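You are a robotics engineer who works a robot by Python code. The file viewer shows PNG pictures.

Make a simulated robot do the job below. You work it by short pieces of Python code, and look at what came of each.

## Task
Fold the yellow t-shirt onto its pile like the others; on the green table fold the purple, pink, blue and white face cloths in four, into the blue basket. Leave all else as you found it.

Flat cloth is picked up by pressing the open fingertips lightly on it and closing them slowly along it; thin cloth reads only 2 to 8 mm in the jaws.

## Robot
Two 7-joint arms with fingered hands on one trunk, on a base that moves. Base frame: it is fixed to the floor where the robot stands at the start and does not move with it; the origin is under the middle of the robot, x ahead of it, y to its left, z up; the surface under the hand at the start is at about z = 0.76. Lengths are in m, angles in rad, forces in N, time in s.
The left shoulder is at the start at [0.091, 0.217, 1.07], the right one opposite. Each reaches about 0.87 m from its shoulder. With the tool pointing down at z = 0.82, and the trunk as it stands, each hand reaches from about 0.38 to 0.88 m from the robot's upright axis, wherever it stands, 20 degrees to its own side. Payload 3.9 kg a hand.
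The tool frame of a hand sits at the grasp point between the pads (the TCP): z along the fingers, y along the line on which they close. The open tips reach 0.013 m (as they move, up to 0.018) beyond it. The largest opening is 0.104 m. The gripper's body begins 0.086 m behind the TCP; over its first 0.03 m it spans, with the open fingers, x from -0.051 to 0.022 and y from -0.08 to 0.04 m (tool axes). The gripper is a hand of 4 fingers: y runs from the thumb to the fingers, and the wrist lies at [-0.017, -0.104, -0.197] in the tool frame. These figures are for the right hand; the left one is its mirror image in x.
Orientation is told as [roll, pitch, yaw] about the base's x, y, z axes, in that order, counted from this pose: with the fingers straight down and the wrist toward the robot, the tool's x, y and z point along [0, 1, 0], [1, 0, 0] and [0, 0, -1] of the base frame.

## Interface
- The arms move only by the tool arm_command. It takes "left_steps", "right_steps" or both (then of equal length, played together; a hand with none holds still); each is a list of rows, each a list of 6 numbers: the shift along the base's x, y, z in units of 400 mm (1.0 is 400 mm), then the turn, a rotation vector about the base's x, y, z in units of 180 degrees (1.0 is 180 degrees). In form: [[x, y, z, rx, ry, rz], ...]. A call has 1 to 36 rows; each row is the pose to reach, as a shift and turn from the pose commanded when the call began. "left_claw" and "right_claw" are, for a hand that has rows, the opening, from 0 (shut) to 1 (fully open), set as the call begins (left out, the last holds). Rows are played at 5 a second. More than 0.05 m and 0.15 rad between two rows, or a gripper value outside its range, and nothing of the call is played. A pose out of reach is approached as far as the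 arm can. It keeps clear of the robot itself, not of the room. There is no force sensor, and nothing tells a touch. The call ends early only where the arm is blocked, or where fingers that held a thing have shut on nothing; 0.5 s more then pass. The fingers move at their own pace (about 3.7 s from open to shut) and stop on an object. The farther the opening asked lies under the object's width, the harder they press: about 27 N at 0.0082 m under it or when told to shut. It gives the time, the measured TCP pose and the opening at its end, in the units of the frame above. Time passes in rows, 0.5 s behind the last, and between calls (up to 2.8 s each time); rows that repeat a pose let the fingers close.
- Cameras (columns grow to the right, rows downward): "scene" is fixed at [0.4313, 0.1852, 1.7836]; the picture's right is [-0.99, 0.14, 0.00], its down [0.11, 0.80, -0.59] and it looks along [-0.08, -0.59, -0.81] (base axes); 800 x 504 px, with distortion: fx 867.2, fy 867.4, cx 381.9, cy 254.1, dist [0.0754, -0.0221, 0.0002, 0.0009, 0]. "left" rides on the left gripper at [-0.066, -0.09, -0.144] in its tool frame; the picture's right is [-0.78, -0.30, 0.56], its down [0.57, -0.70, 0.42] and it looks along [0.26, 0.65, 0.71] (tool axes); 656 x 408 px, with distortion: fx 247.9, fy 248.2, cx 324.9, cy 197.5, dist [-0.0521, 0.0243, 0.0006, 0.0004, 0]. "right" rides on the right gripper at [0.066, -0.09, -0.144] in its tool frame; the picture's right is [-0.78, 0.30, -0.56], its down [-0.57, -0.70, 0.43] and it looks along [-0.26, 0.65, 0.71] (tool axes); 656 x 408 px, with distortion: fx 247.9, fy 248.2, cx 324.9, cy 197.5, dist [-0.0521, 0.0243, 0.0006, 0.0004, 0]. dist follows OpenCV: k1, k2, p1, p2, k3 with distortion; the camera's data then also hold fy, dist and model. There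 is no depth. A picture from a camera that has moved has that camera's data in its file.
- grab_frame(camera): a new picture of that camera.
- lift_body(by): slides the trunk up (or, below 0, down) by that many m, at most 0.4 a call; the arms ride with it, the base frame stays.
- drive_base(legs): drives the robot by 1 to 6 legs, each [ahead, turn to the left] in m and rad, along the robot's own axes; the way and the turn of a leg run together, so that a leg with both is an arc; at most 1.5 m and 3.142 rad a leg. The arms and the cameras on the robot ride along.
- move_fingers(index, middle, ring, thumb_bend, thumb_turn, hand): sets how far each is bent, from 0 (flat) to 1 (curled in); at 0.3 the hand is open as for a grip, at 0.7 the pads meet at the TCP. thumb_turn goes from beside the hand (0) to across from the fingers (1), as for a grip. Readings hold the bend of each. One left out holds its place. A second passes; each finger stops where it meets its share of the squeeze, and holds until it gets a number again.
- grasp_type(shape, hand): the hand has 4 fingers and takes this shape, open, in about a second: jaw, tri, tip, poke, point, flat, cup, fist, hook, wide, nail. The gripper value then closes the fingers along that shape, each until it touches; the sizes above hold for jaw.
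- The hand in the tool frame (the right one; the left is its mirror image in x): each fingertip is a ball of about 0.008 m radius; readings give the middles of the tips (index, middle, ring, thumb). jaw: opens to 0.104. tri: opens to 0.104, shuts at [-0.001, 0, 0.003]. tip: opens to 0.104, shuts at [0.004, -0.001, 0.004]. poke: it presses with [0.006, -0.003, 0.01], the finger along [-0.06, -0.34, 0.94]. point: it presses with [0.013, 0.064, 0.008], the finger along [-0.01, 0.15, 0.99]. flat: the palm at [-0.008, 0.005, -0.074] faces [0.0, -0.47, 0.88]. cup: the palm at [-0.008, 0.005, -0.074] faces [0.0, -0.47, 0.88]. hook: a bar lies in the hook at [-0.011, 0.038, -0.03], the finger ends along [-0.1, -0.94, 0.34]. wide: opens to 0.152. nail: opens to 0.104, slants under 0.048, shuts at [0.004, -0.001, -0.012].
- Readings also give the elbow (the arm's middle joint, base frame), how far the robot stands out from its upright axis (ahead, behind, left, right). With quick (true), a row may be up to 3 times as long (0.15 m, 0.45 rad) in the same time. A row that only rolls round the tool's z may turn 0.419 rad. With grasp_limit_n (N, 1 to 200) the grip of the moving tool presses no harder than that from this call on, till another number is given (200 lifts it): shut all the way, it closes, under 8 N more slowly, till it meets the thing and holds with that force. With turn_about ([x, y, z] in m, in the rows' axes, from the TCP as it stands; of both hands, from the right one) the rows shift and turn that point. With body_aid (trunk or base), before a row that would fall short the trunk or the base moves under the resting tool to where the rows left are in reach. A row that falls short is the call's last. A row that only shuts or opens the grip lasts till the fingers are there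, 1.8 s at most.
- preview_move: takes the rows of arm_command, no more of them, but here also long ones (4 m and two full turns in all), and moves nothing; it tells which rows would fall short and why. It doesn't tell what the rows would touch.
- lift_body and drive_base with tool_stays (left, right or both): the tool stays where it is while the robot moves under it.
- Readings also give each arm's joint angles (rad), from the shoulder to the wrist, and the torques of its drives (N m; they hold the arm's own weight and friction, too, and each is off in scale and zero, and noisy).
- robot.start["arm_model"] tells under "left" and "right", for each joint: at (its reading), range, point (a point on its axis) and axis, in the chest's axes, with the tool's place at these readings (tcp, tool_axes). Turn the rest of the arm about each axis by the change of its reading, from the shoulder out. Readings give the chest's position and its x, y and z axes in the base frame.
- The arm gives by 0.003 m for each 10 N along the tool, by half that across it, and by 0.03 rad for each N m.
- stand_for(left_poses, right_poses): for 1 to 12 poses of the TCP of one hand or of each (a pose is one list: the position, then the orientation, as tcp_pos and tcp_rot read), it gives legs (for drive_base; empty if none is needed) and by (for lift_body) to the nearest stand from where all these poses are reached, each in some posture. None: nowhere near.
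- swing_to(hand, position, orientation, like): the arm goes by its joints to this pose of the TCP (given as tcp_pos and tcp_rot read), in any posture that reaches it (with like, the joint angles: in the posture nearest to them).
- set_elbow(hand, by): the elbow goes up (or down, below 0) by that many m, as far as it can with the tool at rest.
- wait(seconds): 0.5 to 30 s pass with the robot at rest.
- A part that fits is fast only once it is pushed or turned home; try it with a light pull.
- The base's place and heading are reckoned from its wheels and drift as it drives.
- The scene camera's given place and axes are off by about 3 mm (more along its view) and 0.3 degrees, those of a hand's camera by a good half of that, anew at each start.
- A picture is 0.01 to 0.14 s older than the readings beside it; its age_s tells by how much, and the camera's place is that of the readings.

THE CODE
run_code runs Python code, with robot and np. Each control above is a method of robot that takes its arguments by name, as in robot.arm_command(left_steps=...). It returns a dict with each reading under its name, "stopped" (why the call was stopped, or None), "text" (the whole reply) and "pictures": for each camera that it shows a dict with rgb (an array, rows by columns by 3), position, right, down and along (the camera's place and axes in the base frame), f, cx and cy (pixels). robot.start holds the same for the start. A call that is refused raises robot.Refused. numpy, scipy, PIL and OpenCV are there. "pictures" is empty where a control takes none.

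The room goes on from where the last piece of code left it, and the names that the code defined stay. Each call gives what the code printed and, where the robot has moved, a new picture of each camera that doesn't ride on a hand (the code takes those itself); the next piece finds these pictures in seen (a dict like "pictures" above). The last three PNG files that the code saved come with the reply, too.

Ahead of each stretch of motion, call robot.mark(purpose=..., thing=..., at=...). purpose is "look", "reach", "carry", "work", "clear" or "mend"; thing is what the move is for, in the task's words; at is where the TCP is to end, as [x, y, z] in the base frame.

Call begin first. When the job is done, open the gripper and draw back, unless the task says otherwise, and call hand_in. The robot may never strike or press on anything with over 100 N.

Request:
begin()

```text
The code runs in /workdir/runs/start0.
clock: 0.0
left_tcp_pos: [0.5709, -0.0925, 0.9797]
left_tcp_rot: [0.0, 0.0, 0.009]
left_finger_gap: 0.1037
left_shape: jaw
left_bend: [0.3, 0.3, 0.3, 0.3, 0.98]
left_fingertips: [[-0.0119, 0.0589, 0.003], [0.0114, 0.0598, 0.0034], [0.0349, 0.0601, 0.0], [0.0001, -0.0601, 0.0]]
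left_joint angles: [1.525, 0.513, -1.091, 1.756, 0.972, -1.696, 1.454]
left_joint torques: [12.28, 2.98, 6.93, -0.04, -1.99, 0.29, 0.08]
left_elbow: [0.379, 0.2509, 1.081]
right_tcp_pos: [0.3987, -0.4604, 0.8533]
right_tcp_rot: [-0.009, 0.002, -0.003]
right_finger_gap: 0.1037
right_shape: jaw
right_bend: [0.3, 0.3, 0.3, 0.3, 0.98]
right_fingertips: [[0.0118, 0.0587, 0.0027], [-0.0108, 0.0601, 0.004], [-0.035, 0.0584, 0.0002], [-0.0005, -0.0601, 0.0005]]
right_joint angles: [-0.768, 1.138, 0.745, 2.367, 1.197, -1.122, 0.312]
right_joint torques: [3.02, 5.5, 9.86, 0.93, -0.65, 0.92, -0.1]
right_elbow: [-0.052, -0.4819, 0.987]
trunk travel left (down, up): [-0.504, 0.436]
robot x, y, heading: [0.0038, -0.0015, 0.002]
stands out: [0.64, 0.24, 0.31, 0.55]
chest position: [-0.0, -0.0002, 1.0509]
chest axes: [[1.0, 0.0, -0.0001], [0.0, 1.0, 0.0002], [0.0001, -0.0002, 1.0]]
at 0 s; pictures: scene
```

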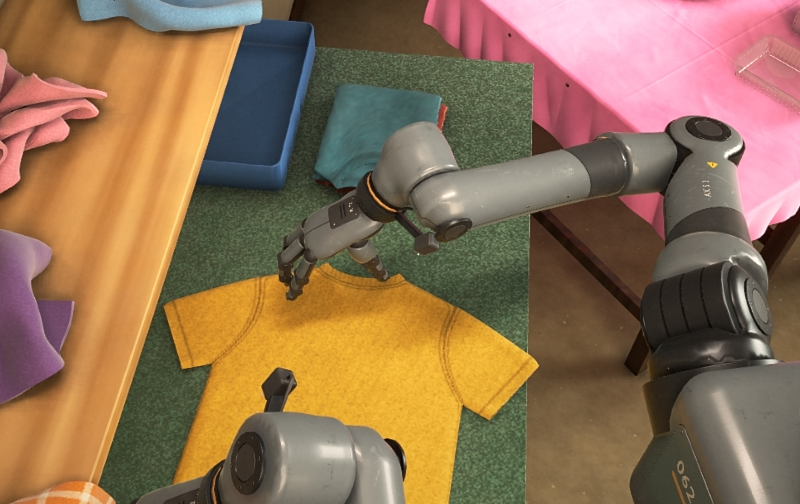

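```python
from PIL import Image
import cv2, json
print(robot.start.keys())
def save(p,name,scale=1):
    im=Image.fromarray(p['rgb'])
    if scale!=1: im=im.resize((int(im.width*scale),int(im.height*scale)),Image.LANCZOS)
    im.save(name)
P={}
for c in ['scene','left','right']:
    r=robot.grab_frame(camera=c)
    print(r.keys())
    p=r['pictures'][c]; P[c]=p
    print(c,{k:v for k,v in p.items() if k!='rgb'})
    save(p,c+'.png',2)
print(robot.start['arm_model'])
print(robot.start['text'])
```

```text
dict_keys(['stopped', 'text', 'clock', 'left_tcp_pos', 'left_tcp_rot', 'left_finger_gap', 'left_shape', 'left_bend', 'left_fingertips', 'left_joint angles', 'left_joint torques', 'left_elbow', 'right_tcp_pos', 'right_tcp_rot', 'right_finger_gap', 'right_shape', 'right_bend', 'right_fingertips', 'right_joint angles', 'right_joint torques', 'right_elbow', 'trunk travel left (down, up)', 'robot x, y, heading', 'stands out', 'chest position', 'chest axes', 'pictures', 'arm_model'])
dict_keys(['stopped', 'text', 'taken', 'pictures'])
scene {'position': array([0.4313, 0.1852, 1.7836]), 'right': array([-0.9902,  0.1394,  0.    ]), 'down': array([ 0.1123,  0.7973, -0.593 ]), 'along': array([-0.0827, -0.5872, -0.8052]), 'f': 867.2, 'cx': 381.9, 'cy': 254.1, 'fy': 867.4, 'dist': array([ 0.0754, -0.0221,  0.0002,  0.0009,  0.    ]), 'model': 'radial', 'age_s': 0.023}
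dict_keys(['stopped', 'text', 'taken', 'pictures'])
left {'position': array([ 0.4812, -0.1592,  1.124 ]), 'right': array([-0.2889, -0.7791, -0.5563]), 'down': array([-0.7067,  0.5655, -0.4251]), 'along': array([ 0.6458,  0.2704, -0.714 ]), 'f': 247.9, 'cx': 324.9, 'cy': 197.5, 'fy': 248.2, 'dist': array([-0.0521,  0.0243,  0.0006,  0.0004,  0.    ]), 'model': 'radial', 'age_s': 0.035}
dict_keys(['stopped', 'text', 'taken', 'pictures'])
right {'position': array([ 0.3091, -0.3928,  0.9963]), 'right': array([ 0.2942, -0.7717,  0.564 ]), 'down': array([-0.7032, -0.5744, -0.4191]), 'along': array([ 0.6473, -0.2733, -0.7116]), 'f': 247.9, 'cx': 324.9, 'cy': 197.5, 'fy': 248.2, 'dist': array([-0.0521,  0.0243,  0.0006,  0.0004,  0.    ]), 'model': 'radial', 'age_s': 0.024}
{'left': {'at': [1.52489, 0.51348, -1.09101, 1.7558, 0.97232, -1.69576, 1.45473], 'range': [[-1.15192, 2.96706], [-0.40143, 2.56563], [-2.56563, 2.56563], [0.03491, 2.51327], [-2.86234, 2.86234], [-2.00713, 2.00713], [-3.00197, 3.00197]], 'point': [[0.0699, 0.1537, 0.0001], [0.0904, 0.2174, 0.0188], [0.1751, 0.2361, 0.0205], [0.3789, 0.2511, 0.0298], [0.4114, 0.1447, 0.0498], [0.4662, -0.076, 0.1259], [0.4993, -0.0757, 0.082]], 'axis': [[0.0, -0.9554, -0.2954], [0.0458, -0.295, 0.9544], [-0.9763, -0.2156, -0.0198], [0.0571, -0.168, -0.9841], [-0.0257, 0.9852, -0.1697], [-0.7924, -0.1235, -0.5973], [-0.6015, -0.0046, 0.7989]], 'slides': [False, False, False, False, False, False, False], 'tcp': [0.5707, -0.092, -0.0707], 'tool_axes': [[-0.009, 1.0, -0.001], [1.0, 0.009, -0.0004], [-0.0004, -0.001, -1.0]]}, 'right': {'at': [-0.76777, 1.13848, 0.74543, 2.36632, 1.19764, -1.12225, 0.31224], 'range': [[-1.15192, 2.96706], [-0.40143, 2.56563], [-2.56563, 2.56563], [0.03491, 2.51327], [-2.86234, 2.86234], [-2.00713,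 2.00713], [-3.00197, 3.00197]], 'point': [[0.0699, -0.1534, 0.0001], [0.0556, -0.2212, 0.0056], [0.0153, -0.2951, -0.0152], [-0.0525, -0.4819, -0.0639], [0.0598, -0.4798, -0.0509], [0.2942, -0.4746, -0.0004], [0.3272, -0.4751, -0.0443]], 'axis': [[0.0, -0.9553, 0.2957], [-0.7195, 0.2054, 0.6634], [-0.4643, -0.8526, -0.2397], [-0.1086, -0.2138, 0.9708], [0.9469, 0.2752, 0.1665], [0.2423, -0.9507, 0.1933], [0.6011, -0.0092, -0.7991]], 'slides': [False, False, False, False, False, False, False], 'tcp': [0.3985, -0.4599, -0.1972], 'tool_axes': [[0.0034, 1.0, -0.009], [1.0, -0.0034, -0.0008], [-0.0009, -0.009, -1.0]]}}
clock: 0.0
left_tcp_pos: [0.5709, -0.0925, 0.9797]
left_tcp_rot: [0.0, 0.0, 0.009]
left_finger_gap: 0.1037
left_shape: jaw
left_bend: [0.3, 0.3, 0.3, 0.3, 0.98]
left_fingertips: [[-0.0119, 0.0589, 0.003], [0.0114, 0.0598, 0.0034], [0.0349, 0.0601, 0.0], [0.0001, -0.0601, 0.0]]
left_joint angles: [1.525, 0.513, -1.091, 1.756, 0.972, -1.696, 1.454]
left_joint torques: [12.28, 2.98, 6.93, -0.04, -1.99, 0.29, 0.08]
left_elbow: [0.379, 0.2509, 1.081]
right_tcp_pos: [0.3987, -0.4604, 0.8533]
right_tcp_rot: [-0.009, 0.002, -0.003]
right_finger_gap: 0.1037
right_shape: jaw
right_bend: [0.3, 0.3, 0.3, 0.3, 0.98]
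right_fingertips: [[0.0118, 0.0587, 0.0027], [-0.0108, 0.0601, 0.004], [-0.035, 0.0584, 0.0002], [-0.0005, -0.0601, 0.0005]]
right_joint angles: [-0.768, 1.138, 0.745, 2.367, 1.197, -1.122, 0.312]
right_joint torques: [3.02, 5.5, 9.86, 0.93, -0.65, 0.92, -0.1]
right_elbow: [-0.052, -0.4819, 0.987]
trunk travel left (down, up): [-0.504, 0.436]
robot x, y, heading: [0.0038, -0.0015, 0.002]
stands out: [0.64, 0.24, 0.31, 0.55]
chest position: [-0.0, -0.0002, 1.0509]
chest axes: [[1.0, 0.0, -0.0001], [0.0, 1.0, 0.0002], [0.0001, -0.0002, 1.0]]
at 0 s; pictures: scene.png, left.png, right.png
```

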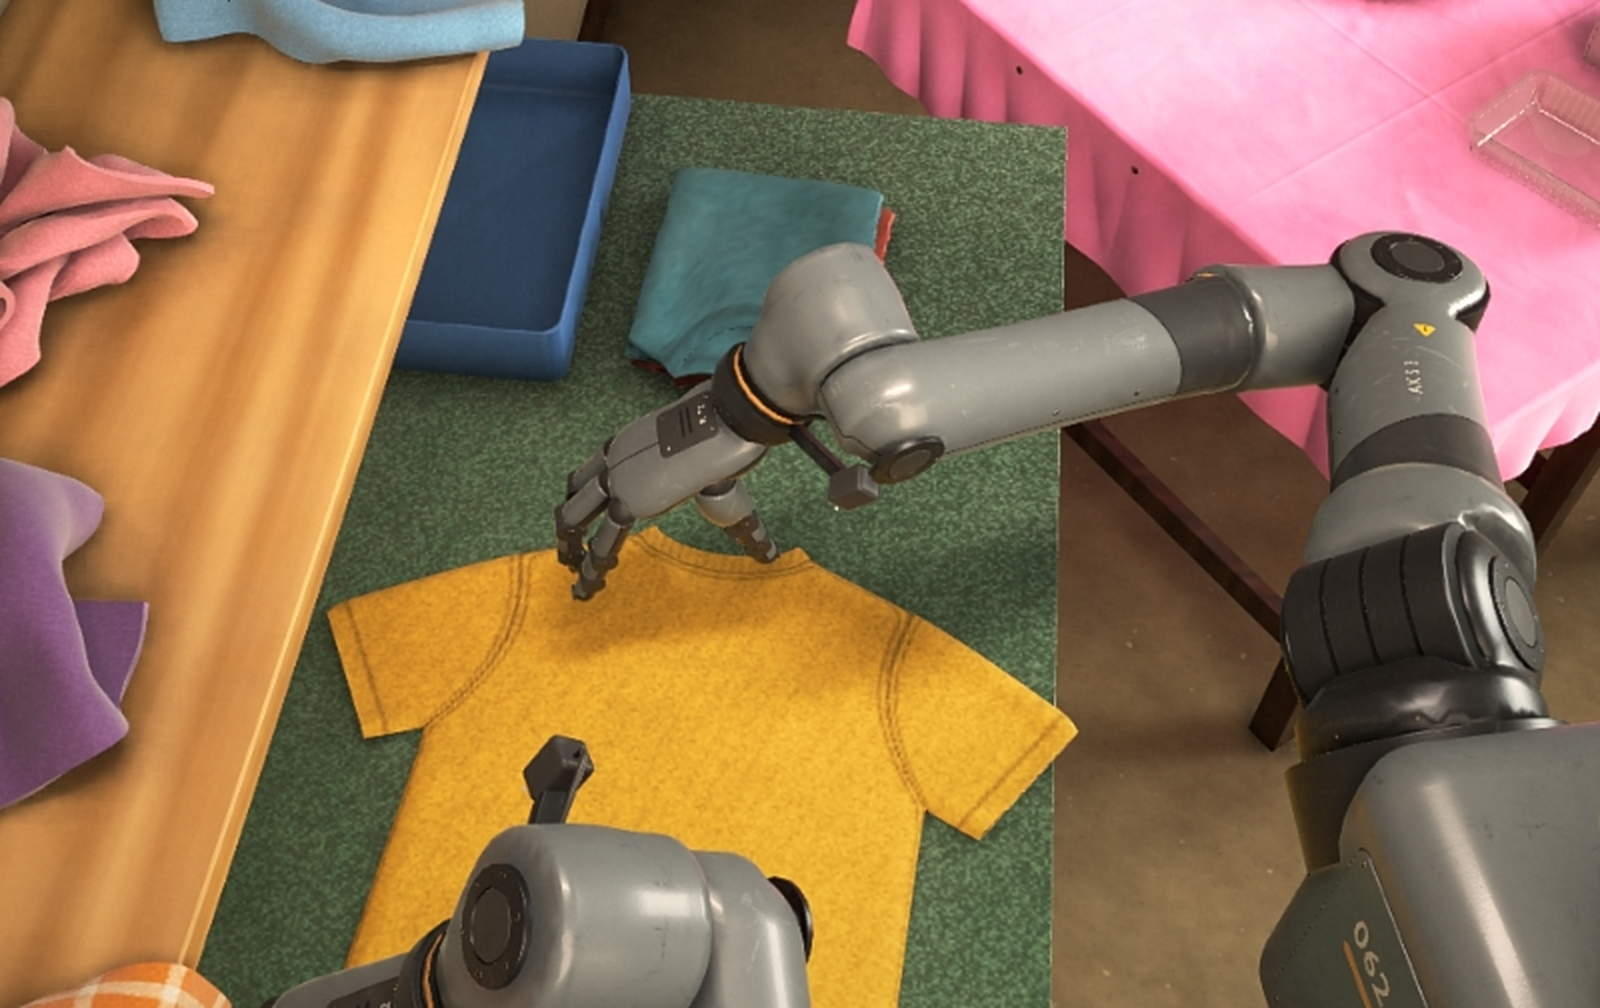

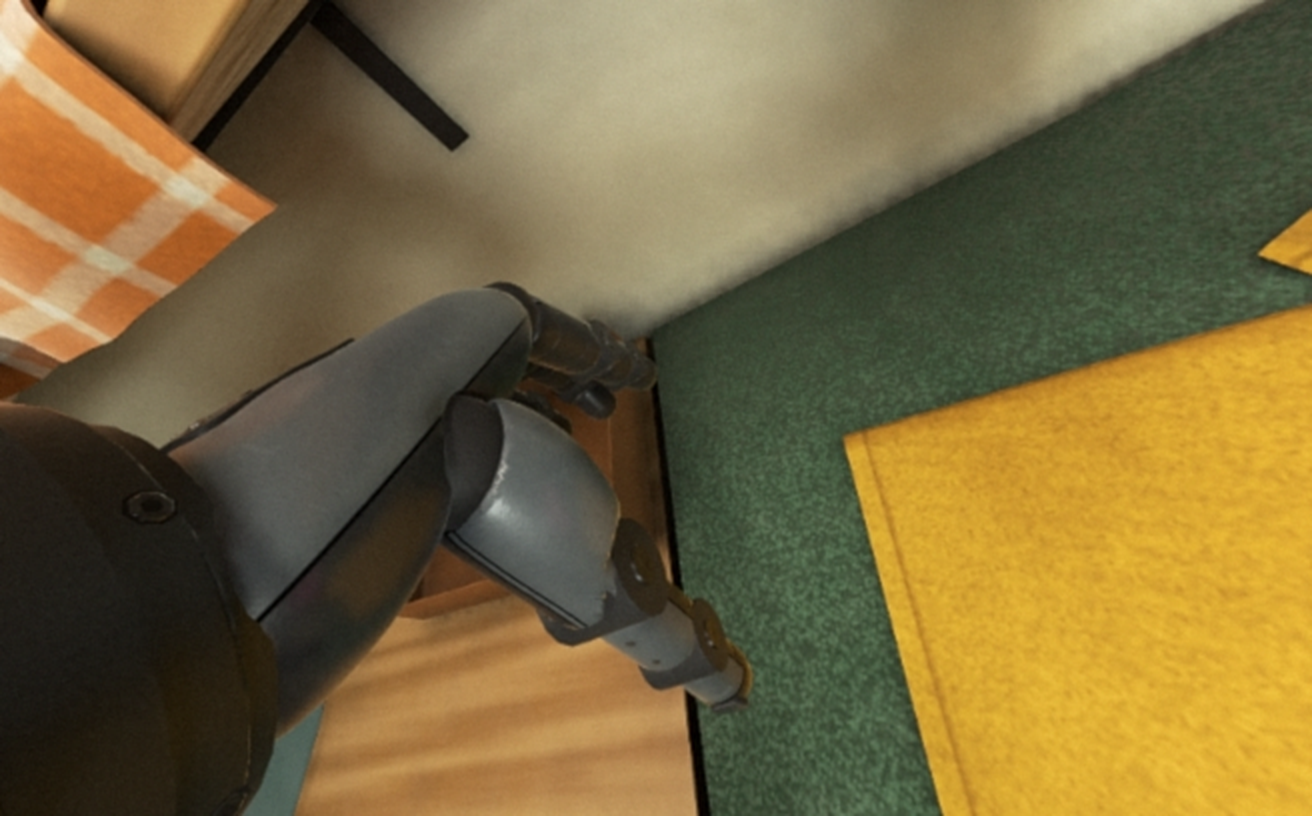

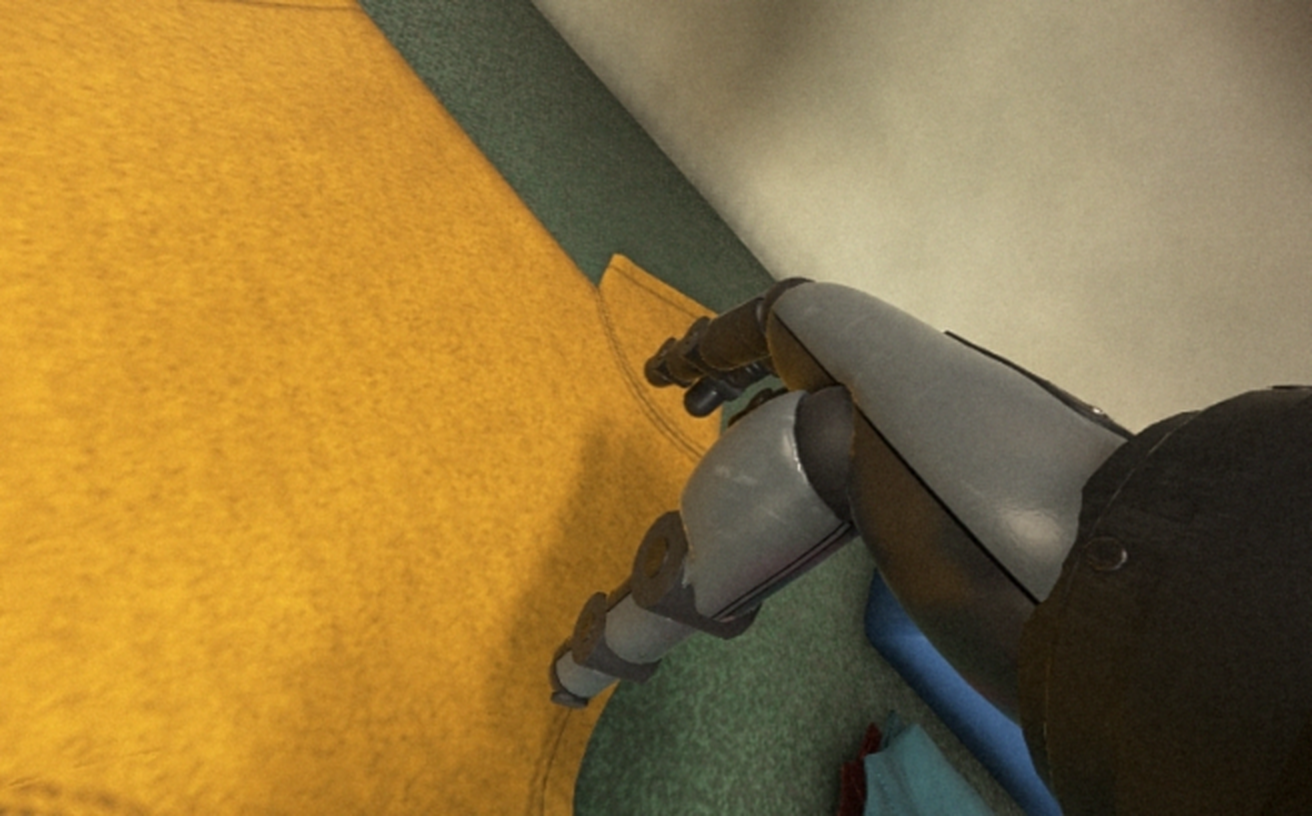

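```python
from scipy.spatial.transform import Rotation as Rot
from PIL import ImageDraw
def Kd(p):
    K=np.array([[p['f'],0,p['cx']],[0,p.get('fy',p['f']),p['cy']],[0,0,1.]])
    return K,np.array(p.get('dist',np.zeros(5)),float)
def Rcam(p): return np.array([p['right'],p['down'],p['along']],float)
def ray(p,u,v):
    K,d=Kd(p)
    xy=cv2.undistortPointsIter(np.array([[[u,v]]],float),K,d,None,None,(3,100,1e-9))[0,0]
    r=Rcam(p).T@np.array([xy[0],xy[1],1.]); return r/np.linalg.norm(r)
def bp(p,u,v,z=0.76):
    r=ray(p,u,v); o=np.array(p['position']); t=(z-o[2])/r[2]; return o+t*r
def proj(p,X):
    X=np.atleast_2d(np.array(X,float)); K,d=Kd(p)
    c=(X-np.array(p['position']))@Rcam(p).T
    z=c[:,2]; x=c[:,0]/z; y=c[:,1]/z; r2=x*x+y*y
    k=1+d[0]*r2+d[1]*r2**2+d[4]*r2**3
    xd=x*k+2*d[2]*x*y+d[3]*(r2+2*x*x); yd=y*k+d[2]*(r2+2*y*y)+2*d[3]*x*y
    uv=np.stack([K[0,0]*xd+K[0,2],K[1,1]*yd+K[1,2]],1)
    lim=0.9 if p['f']>500 else 4.5
    uv[(z<=0.01)|(r2>lim)]=-1e4
    return uv
def tri(obs):
    A=np.zeros((3,3));b=np.zeros(3);rs=[]
    for p,u,v in obs:
        r=ray(p,u,v);o=np.array(p['position']);M=np.eye(3)-np.outer(r,r);A+=M;b+=M@o;rs.append((o,M))
    X=np.linalg.solve(A,b); return X,[float(np.linalg.norm(M@(X-o))) for o,M in rs]
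def ortho(p,z=0.76,xr=(0.1,0.95),yr=(-1.1,0.3),s=1000,grid=0.05,name=None,marks=()):
    # picture: up = +x, left = +y
    H=int((xr[1]-xr[0])*s);W=int((yr[1]-yr[0])*s)
    xs=xr[1]-(np.arange(H)+.5)/s; ys=yr[1]-(np.arange(W)+.5)/s
    X,Y=np.meshgrid(xs,ys,indexing='ij')
    uv=proj(p,np.stack([X.ravel(),Y.ravel(),np.full(X.size,z)],1)).astype(np.float32)
    im=cv2.remap(p['rgb'],uv[:,0].reshape(H,W),uv[:,1].reshape(H,W),cv2.INTER_CUBIC)
    I=Image.fromarray(im)
    if grid:
        d=ImageDraw.Draw(I,'RGBA')
        for x in np.arange(np.ceil(xr[0]/grid-1e-6)*grid,xr[1],grid):
            r=(xr[1]-x)*s; d.line([(0,r),(W,r)],fill=(255,255,255,60)); d.text((2,r-11),'%.2f'%x,fill=(255,255,255,255))
        for y in np.arange(np.ceil(yr[0]/grid-1e-6)*grid,yr[1],grid):
            c=(yr[1]-y)*s; d.line([(c,0),(c,H)],fill=(255,255,255,60)); d.text((c+2,2),'%.2f'%y,fill=(255,255,255,255))
        for m in marks:
            r=(xr[1]-m[0])*s;c=(yr[1]-m[1])*s; d.ellipse([c-4,r-4,c+4,r+4],outline=(255,0,0,255),width=2)
    if name: I.save(name)
    return np.array(I)
np.set_printoptions(precision=4,suppress=True,linewidth=160)
ortho(P['scene'],name='o_scene.png');ortho(P['left'],name='o_left.png',yr=(-0.8,0.6));ortho(P['right'],name='o_right.png')
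```

```text
at 0 s; pictures: o_scene.png, o_left.png, o_right.png
```

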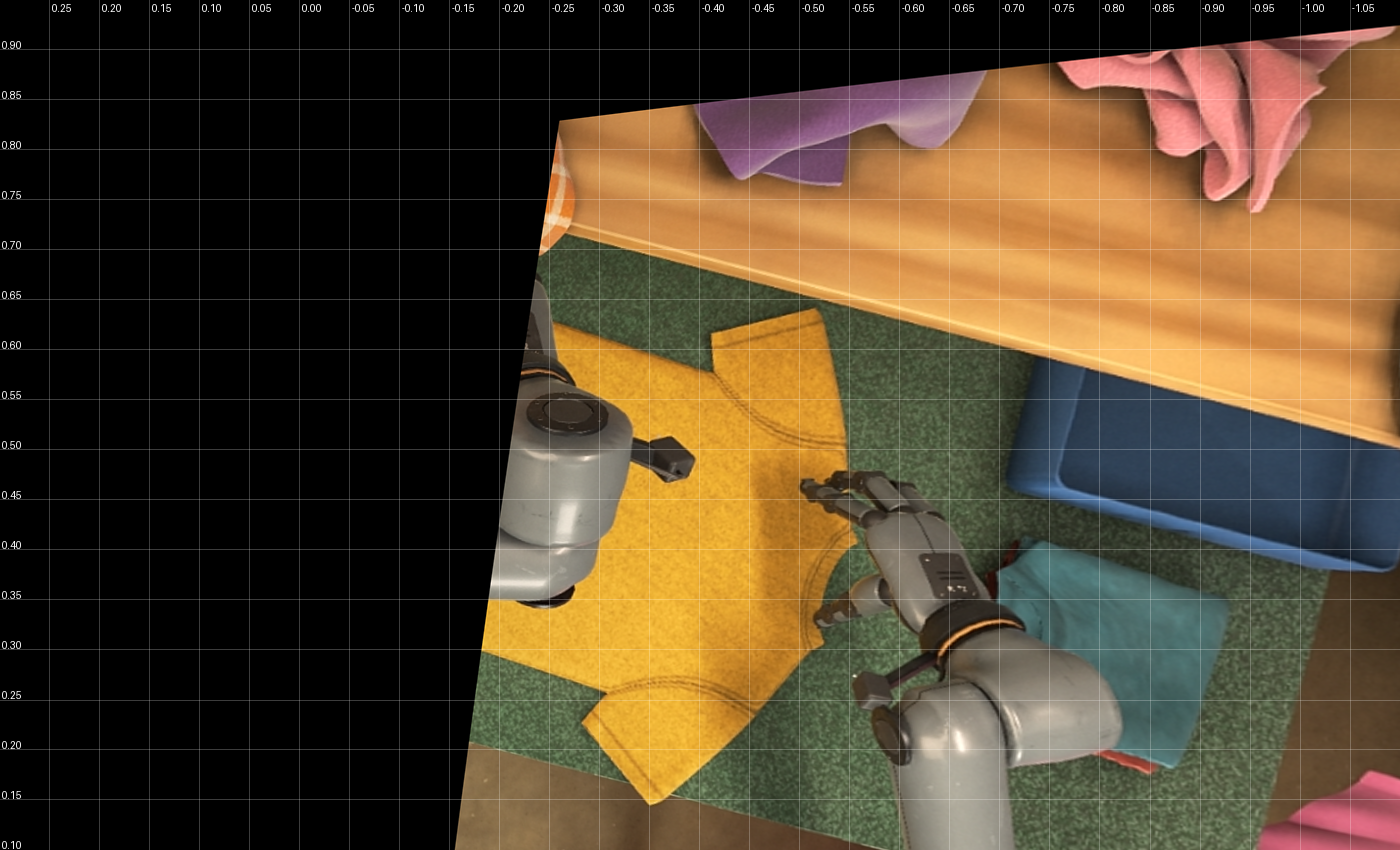

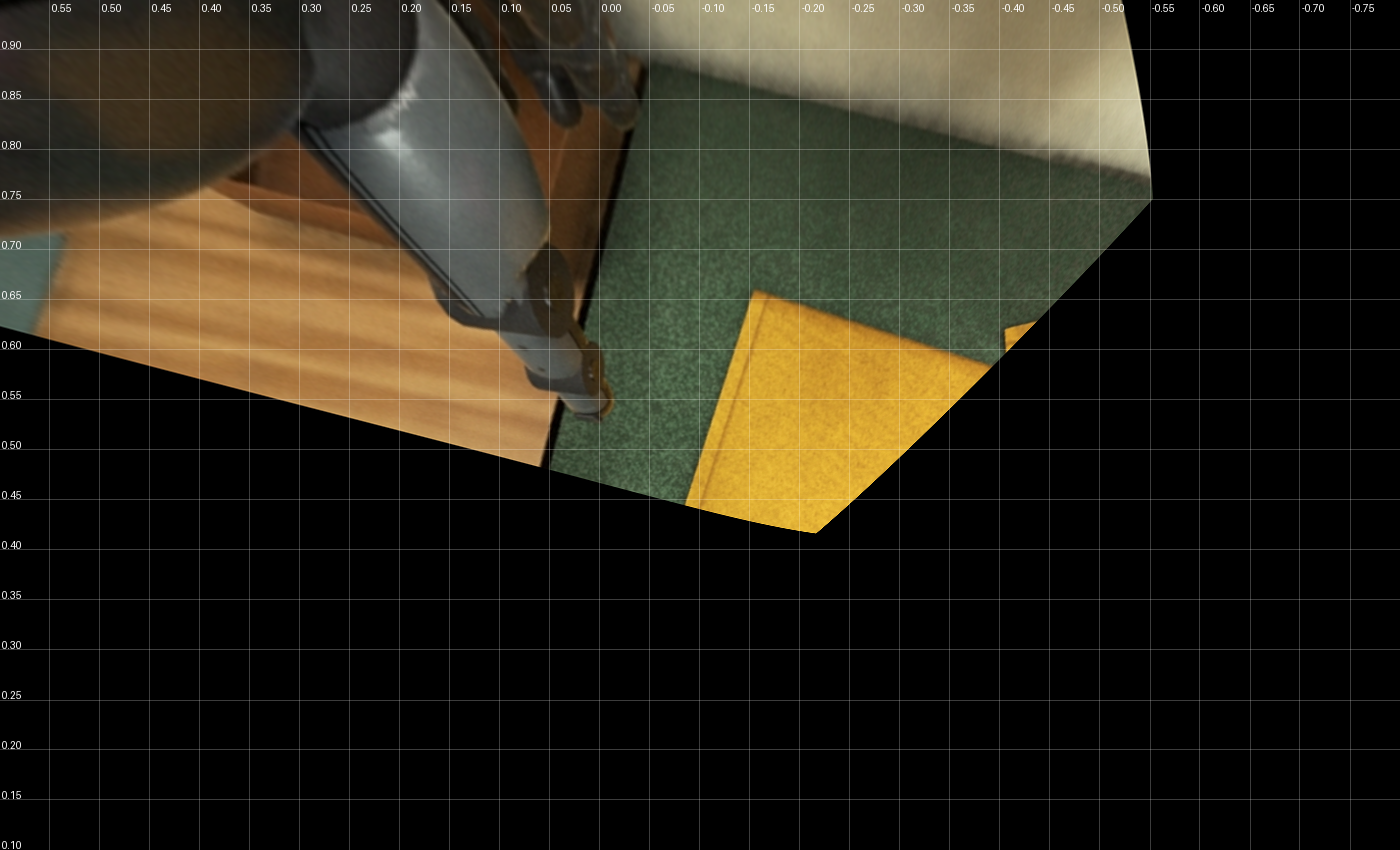

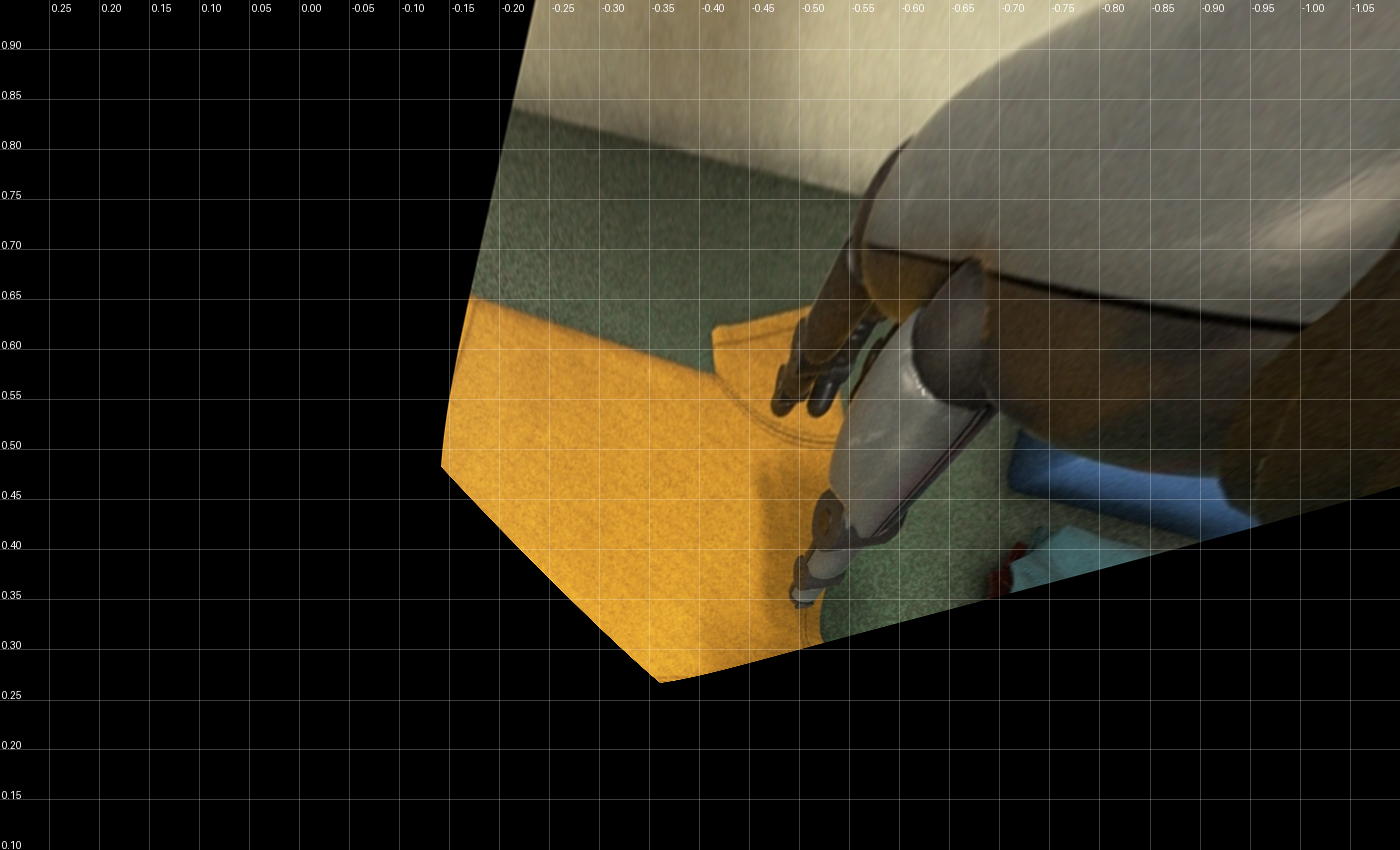

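```python
import time
def crop(p,box,name,s=4):
    im=Image.fromarray(p['rgb']).crop(box); im=im.resize((im.width*s,im.height*s),Image.BICUBIC); im.save(name)
# average a few frames to lessen grain
def grab(c,n=1):
    ps=[robot.grab_frame(camera=c)['pictures'][c] for i in range(n)]
    p=dict(ps[-1]); p['rgb']=np.mean([q['rgb'].astype(float) for q in ps],0).round().astype(np.uint8); return p
t=time.time(); S=grab('scene',3); print(time.time()-t)
crop(S,(280,60,480,220),'a.png',7)
crop(P['left'],(0,0,260,220),'b.png',5)
crop(P['right'],(380,280,600,408),'c.png',6)
```

```text
1.307699203491211
at 0 s; pictures: a.png, b.png, c.png
```

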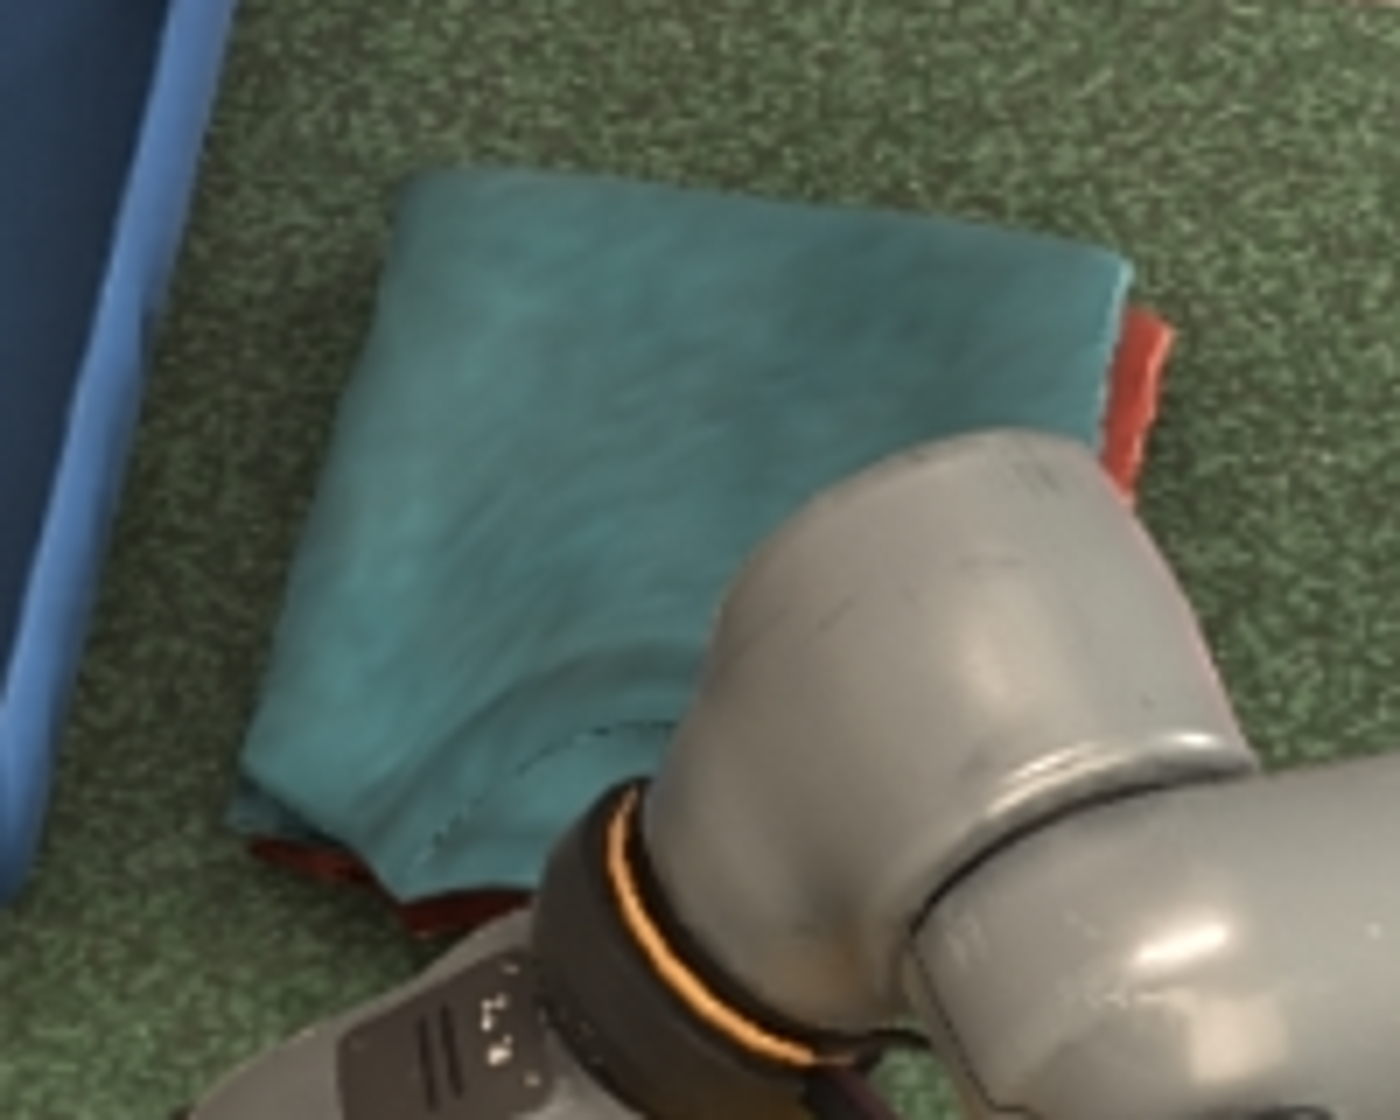

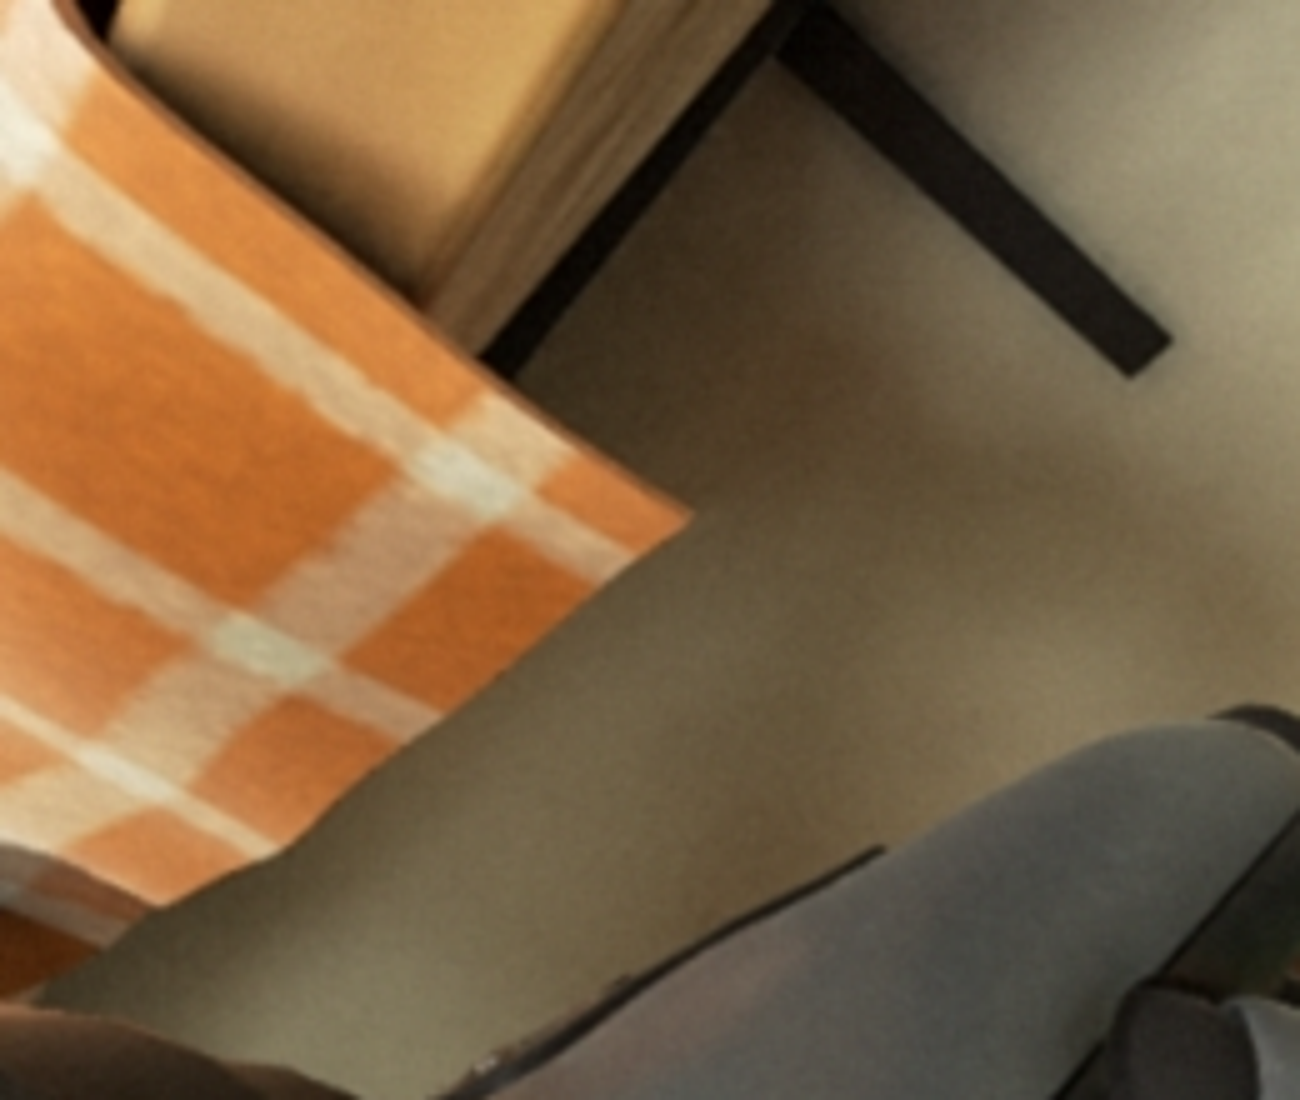

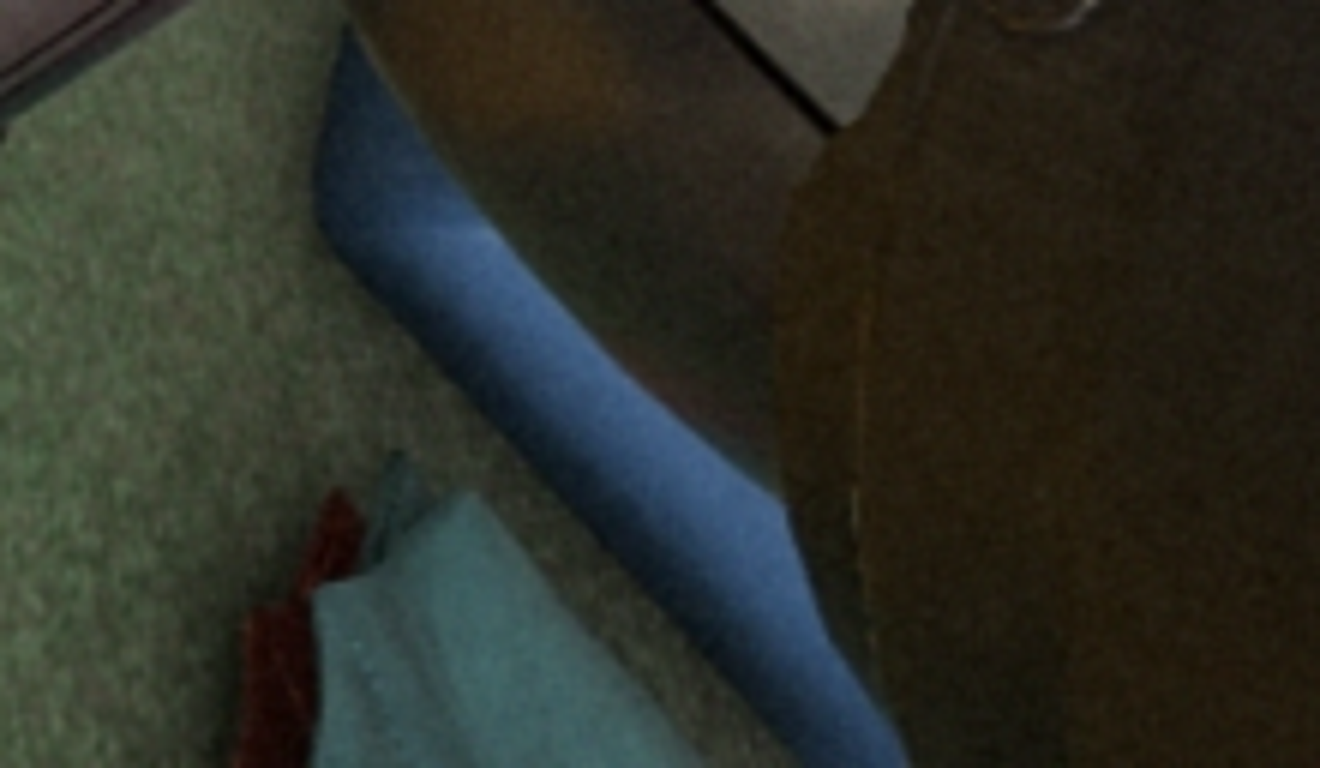

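```python
# near table edge in the scene picture
a=bp(S,534,64);b=bp(S,526,500); print('near edge',a,b,np.degrees(np.arctan2(*(b-a)[[0,1]])))
a2=bp(S,318,48); print('right edge',a,a2,np.degrees(np.arctan2((a2-a)[1],(a2-a)[0])))
s1=bp(S,243.5,26);s2=bp(S,99,485);print('shelf',s1,s2,np.degrees(np.arctan2(*(s2-s1)[[0,1]])))
TH=np.radians(-14.0)
eV=np.array([np.cos(TH),np.sin(TH),0]);eU=np.array([-np.sin(TH),np.cos(TH),0]);eZ=np.array([0,0,1.])
RT=np.array([eV,eU,eZ]).T   # table frame (v: to the wall, u: to the left) -> base
def T(X): return np.array(X)@RT
def B(X): return np.array(X)@RT.T
print(T(a),T(b),T(a2),T(s1),T(s2))
L=P['left']
o=T(L['position']);print('left cam',o,'scene',T(S['position']))
for n,(u,v) in dict(fb1=(425/5,295/5),fb2=(615/5,5/5),ft=(110/5,45/5),bk1=(480/5,355/5),bk2=(770/5,5/5),brk=(1150/5,360/5),cl=(693/5,515/5),cl2=(160/5,905/5)).items():
    r=T(ray(L,u,v)); print(n,r,'dz/dv',r[2]/r[0],'du/dv',r[1]/r[0])
r=T(ray(S,243.5,26));print(r[0]/r[2]); r=T(ray(S,99,485));print(r[0]/r[2])
for u,v in [(328,165),(500,82),(620,8)]: print(T(bp(L,u,v)))
for u,v in [(328,168),(345,340),(350,400)]: print(T(bp(L,u,v)))
```

```text
near edge [ 0.0077 -0.9302  0.76  ] [ 0.2057 -0.1729  0.76  ] 14.650483201361597
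right edge [ 0.0077 -0.9302  0.76  ] [ 0.375  -1.0249  0.76  ] -14.466399514469158
shelf [ 0.5022 -1.1019  0.76  ] [ 0.7148 -0.2647  0.76  ] 14.246612096252063
[ 0.2325 -0.9007  0.76  ] [ 0.2414 -0.118   0.76  ] [ 0.6118 -0.9038  0.76  ] [ 0.7539 -0.9477  0.76  ] [ 0.7576 -0.0839  0.76  ]
left cam [ 0.5054 -0.0381  1.124 ] scene [0.3737 0.284  1.7836]
fb1 [0.7385 0.6719 0.0554] dz/dv 0.07504260173504347 du/dv 0.909858090756157
fb2 [0.8506 0.5219 0.0641] dz/dv 0.07535709080669442 du/dv 0.613596169994965
ft [0.7407 0.6507 0.1673] dz/dv 0.22580838493925287 du/dv 0.8785042764964668
bk1 [0.7318 0.681  0.0262] dz/dv 0.03583713729137935 du/dv 0.9305012084106963
bk2 [0.8808 0.4731 0.0192] dz/dv 0.02182118271767472 du/dv 0.5371513149229504
brk [ 0.8574  0.4587 -0.2333] dz/dv -0.27213632132588683 du/dv 0.5349340173545157
cl [ 0.7214  0.6868 -0.0892] dz/dv -0.12359442729271551 du/dv 0.9520853313137804
cl2 [ 0.4636  0.886  -0.0064] dz/dv -0.013890687983026517 du/dv 1.9109599512253819
-0.3714319282201539
-0.37506414584809583
[0.8709 0.1582 0.76  ]
[ 0.859  -0.1816  0.76  ]
[ 0.8803 -0.3355  0.76  ]
[0.8626 0.1592 0.76  ]
[0.5324 0.1682 0.76  ]
[0.4617 0.1715 0.76  ]
at 0 s; pictures: none, as the robot has not moved
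```

```python
TH=np.radians(-14.45)
eV=np.array([np.cos(TH),np.sin(TH),0]);eU=np.array([-np.sin(TH),np.cos(TH),0])
RT=np.array([eV,eU,eZ]).T
def tcam(p):
    q=dict(p)
    for k in ['position','right','down','along']: q[k]=T(p[k])
    return q
def tortho(p,**k): return ortho(tcam(p),**k)
def tbp(p,u,v,z=0.76): return T(bp(p,u,v,z))
tortho(S,xr=(-0.6,0.95),yr=(-1.3,0.3),s=700,grid=0.1,name='a.png')
tortho(S,z=1.155,xr=(0.5,0.95),yr=(-0.8,0.2),s=1400,name='b.png')
ims=[tortho(p,xr=(0.15,0.9),yr=(-0.5,0.25),s=1400,grid=0) for p in (S,P['left'])]
im=ims[0].copy(); m=(im.sum(2)==0); 
cols=np.arange(im.shape[1])/1400; m|=((0.25-cols)>-0.12)[None,:]&(ims[1].sum(2)>0)
im[m]=ims[1][m]
def gridim(im,xr,yr,s,grid=0.05,marks=()):
    I=Image.fromarray(im);d=ImageDraw.Draw(I,'RGBA');H,W=im.shape[:2]
    for x in np.arange(np.ceil(xr[0]/grid-1e-6)*grid,xr[1],grid):
        r=(xr[1]-x)*s; d.line([(0,r),(W,r)],fill=(255,255,255,60)); d.text((2,r-11),'%.2f'%x,fill=(255,255,255,255))
    for y in np.arange(np.ceil(yr[0]/grid-1e-6)*grid,yr[1],grid):
        c=(yr[1]-y)*s; d.line([(c,0),(c,H)],fill=(255,255,255,60)); d.text((c+2,2),'%.2f'%y,fill=(255,255,255,255))
    for m in marks:
        r=(xr[1]-m[0])*s;c=(yr[1]-m[1])*s; d.ellipse([c-4,r-4,c+4,r+4],outline=(255,0,0,255),width=2)
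    return I
gridim(im,(0.15,0.9),(-0.5,0.25),1400).save('c.png')
```

```text
at 0 s; pictures: a.png, b.png, c.png
```

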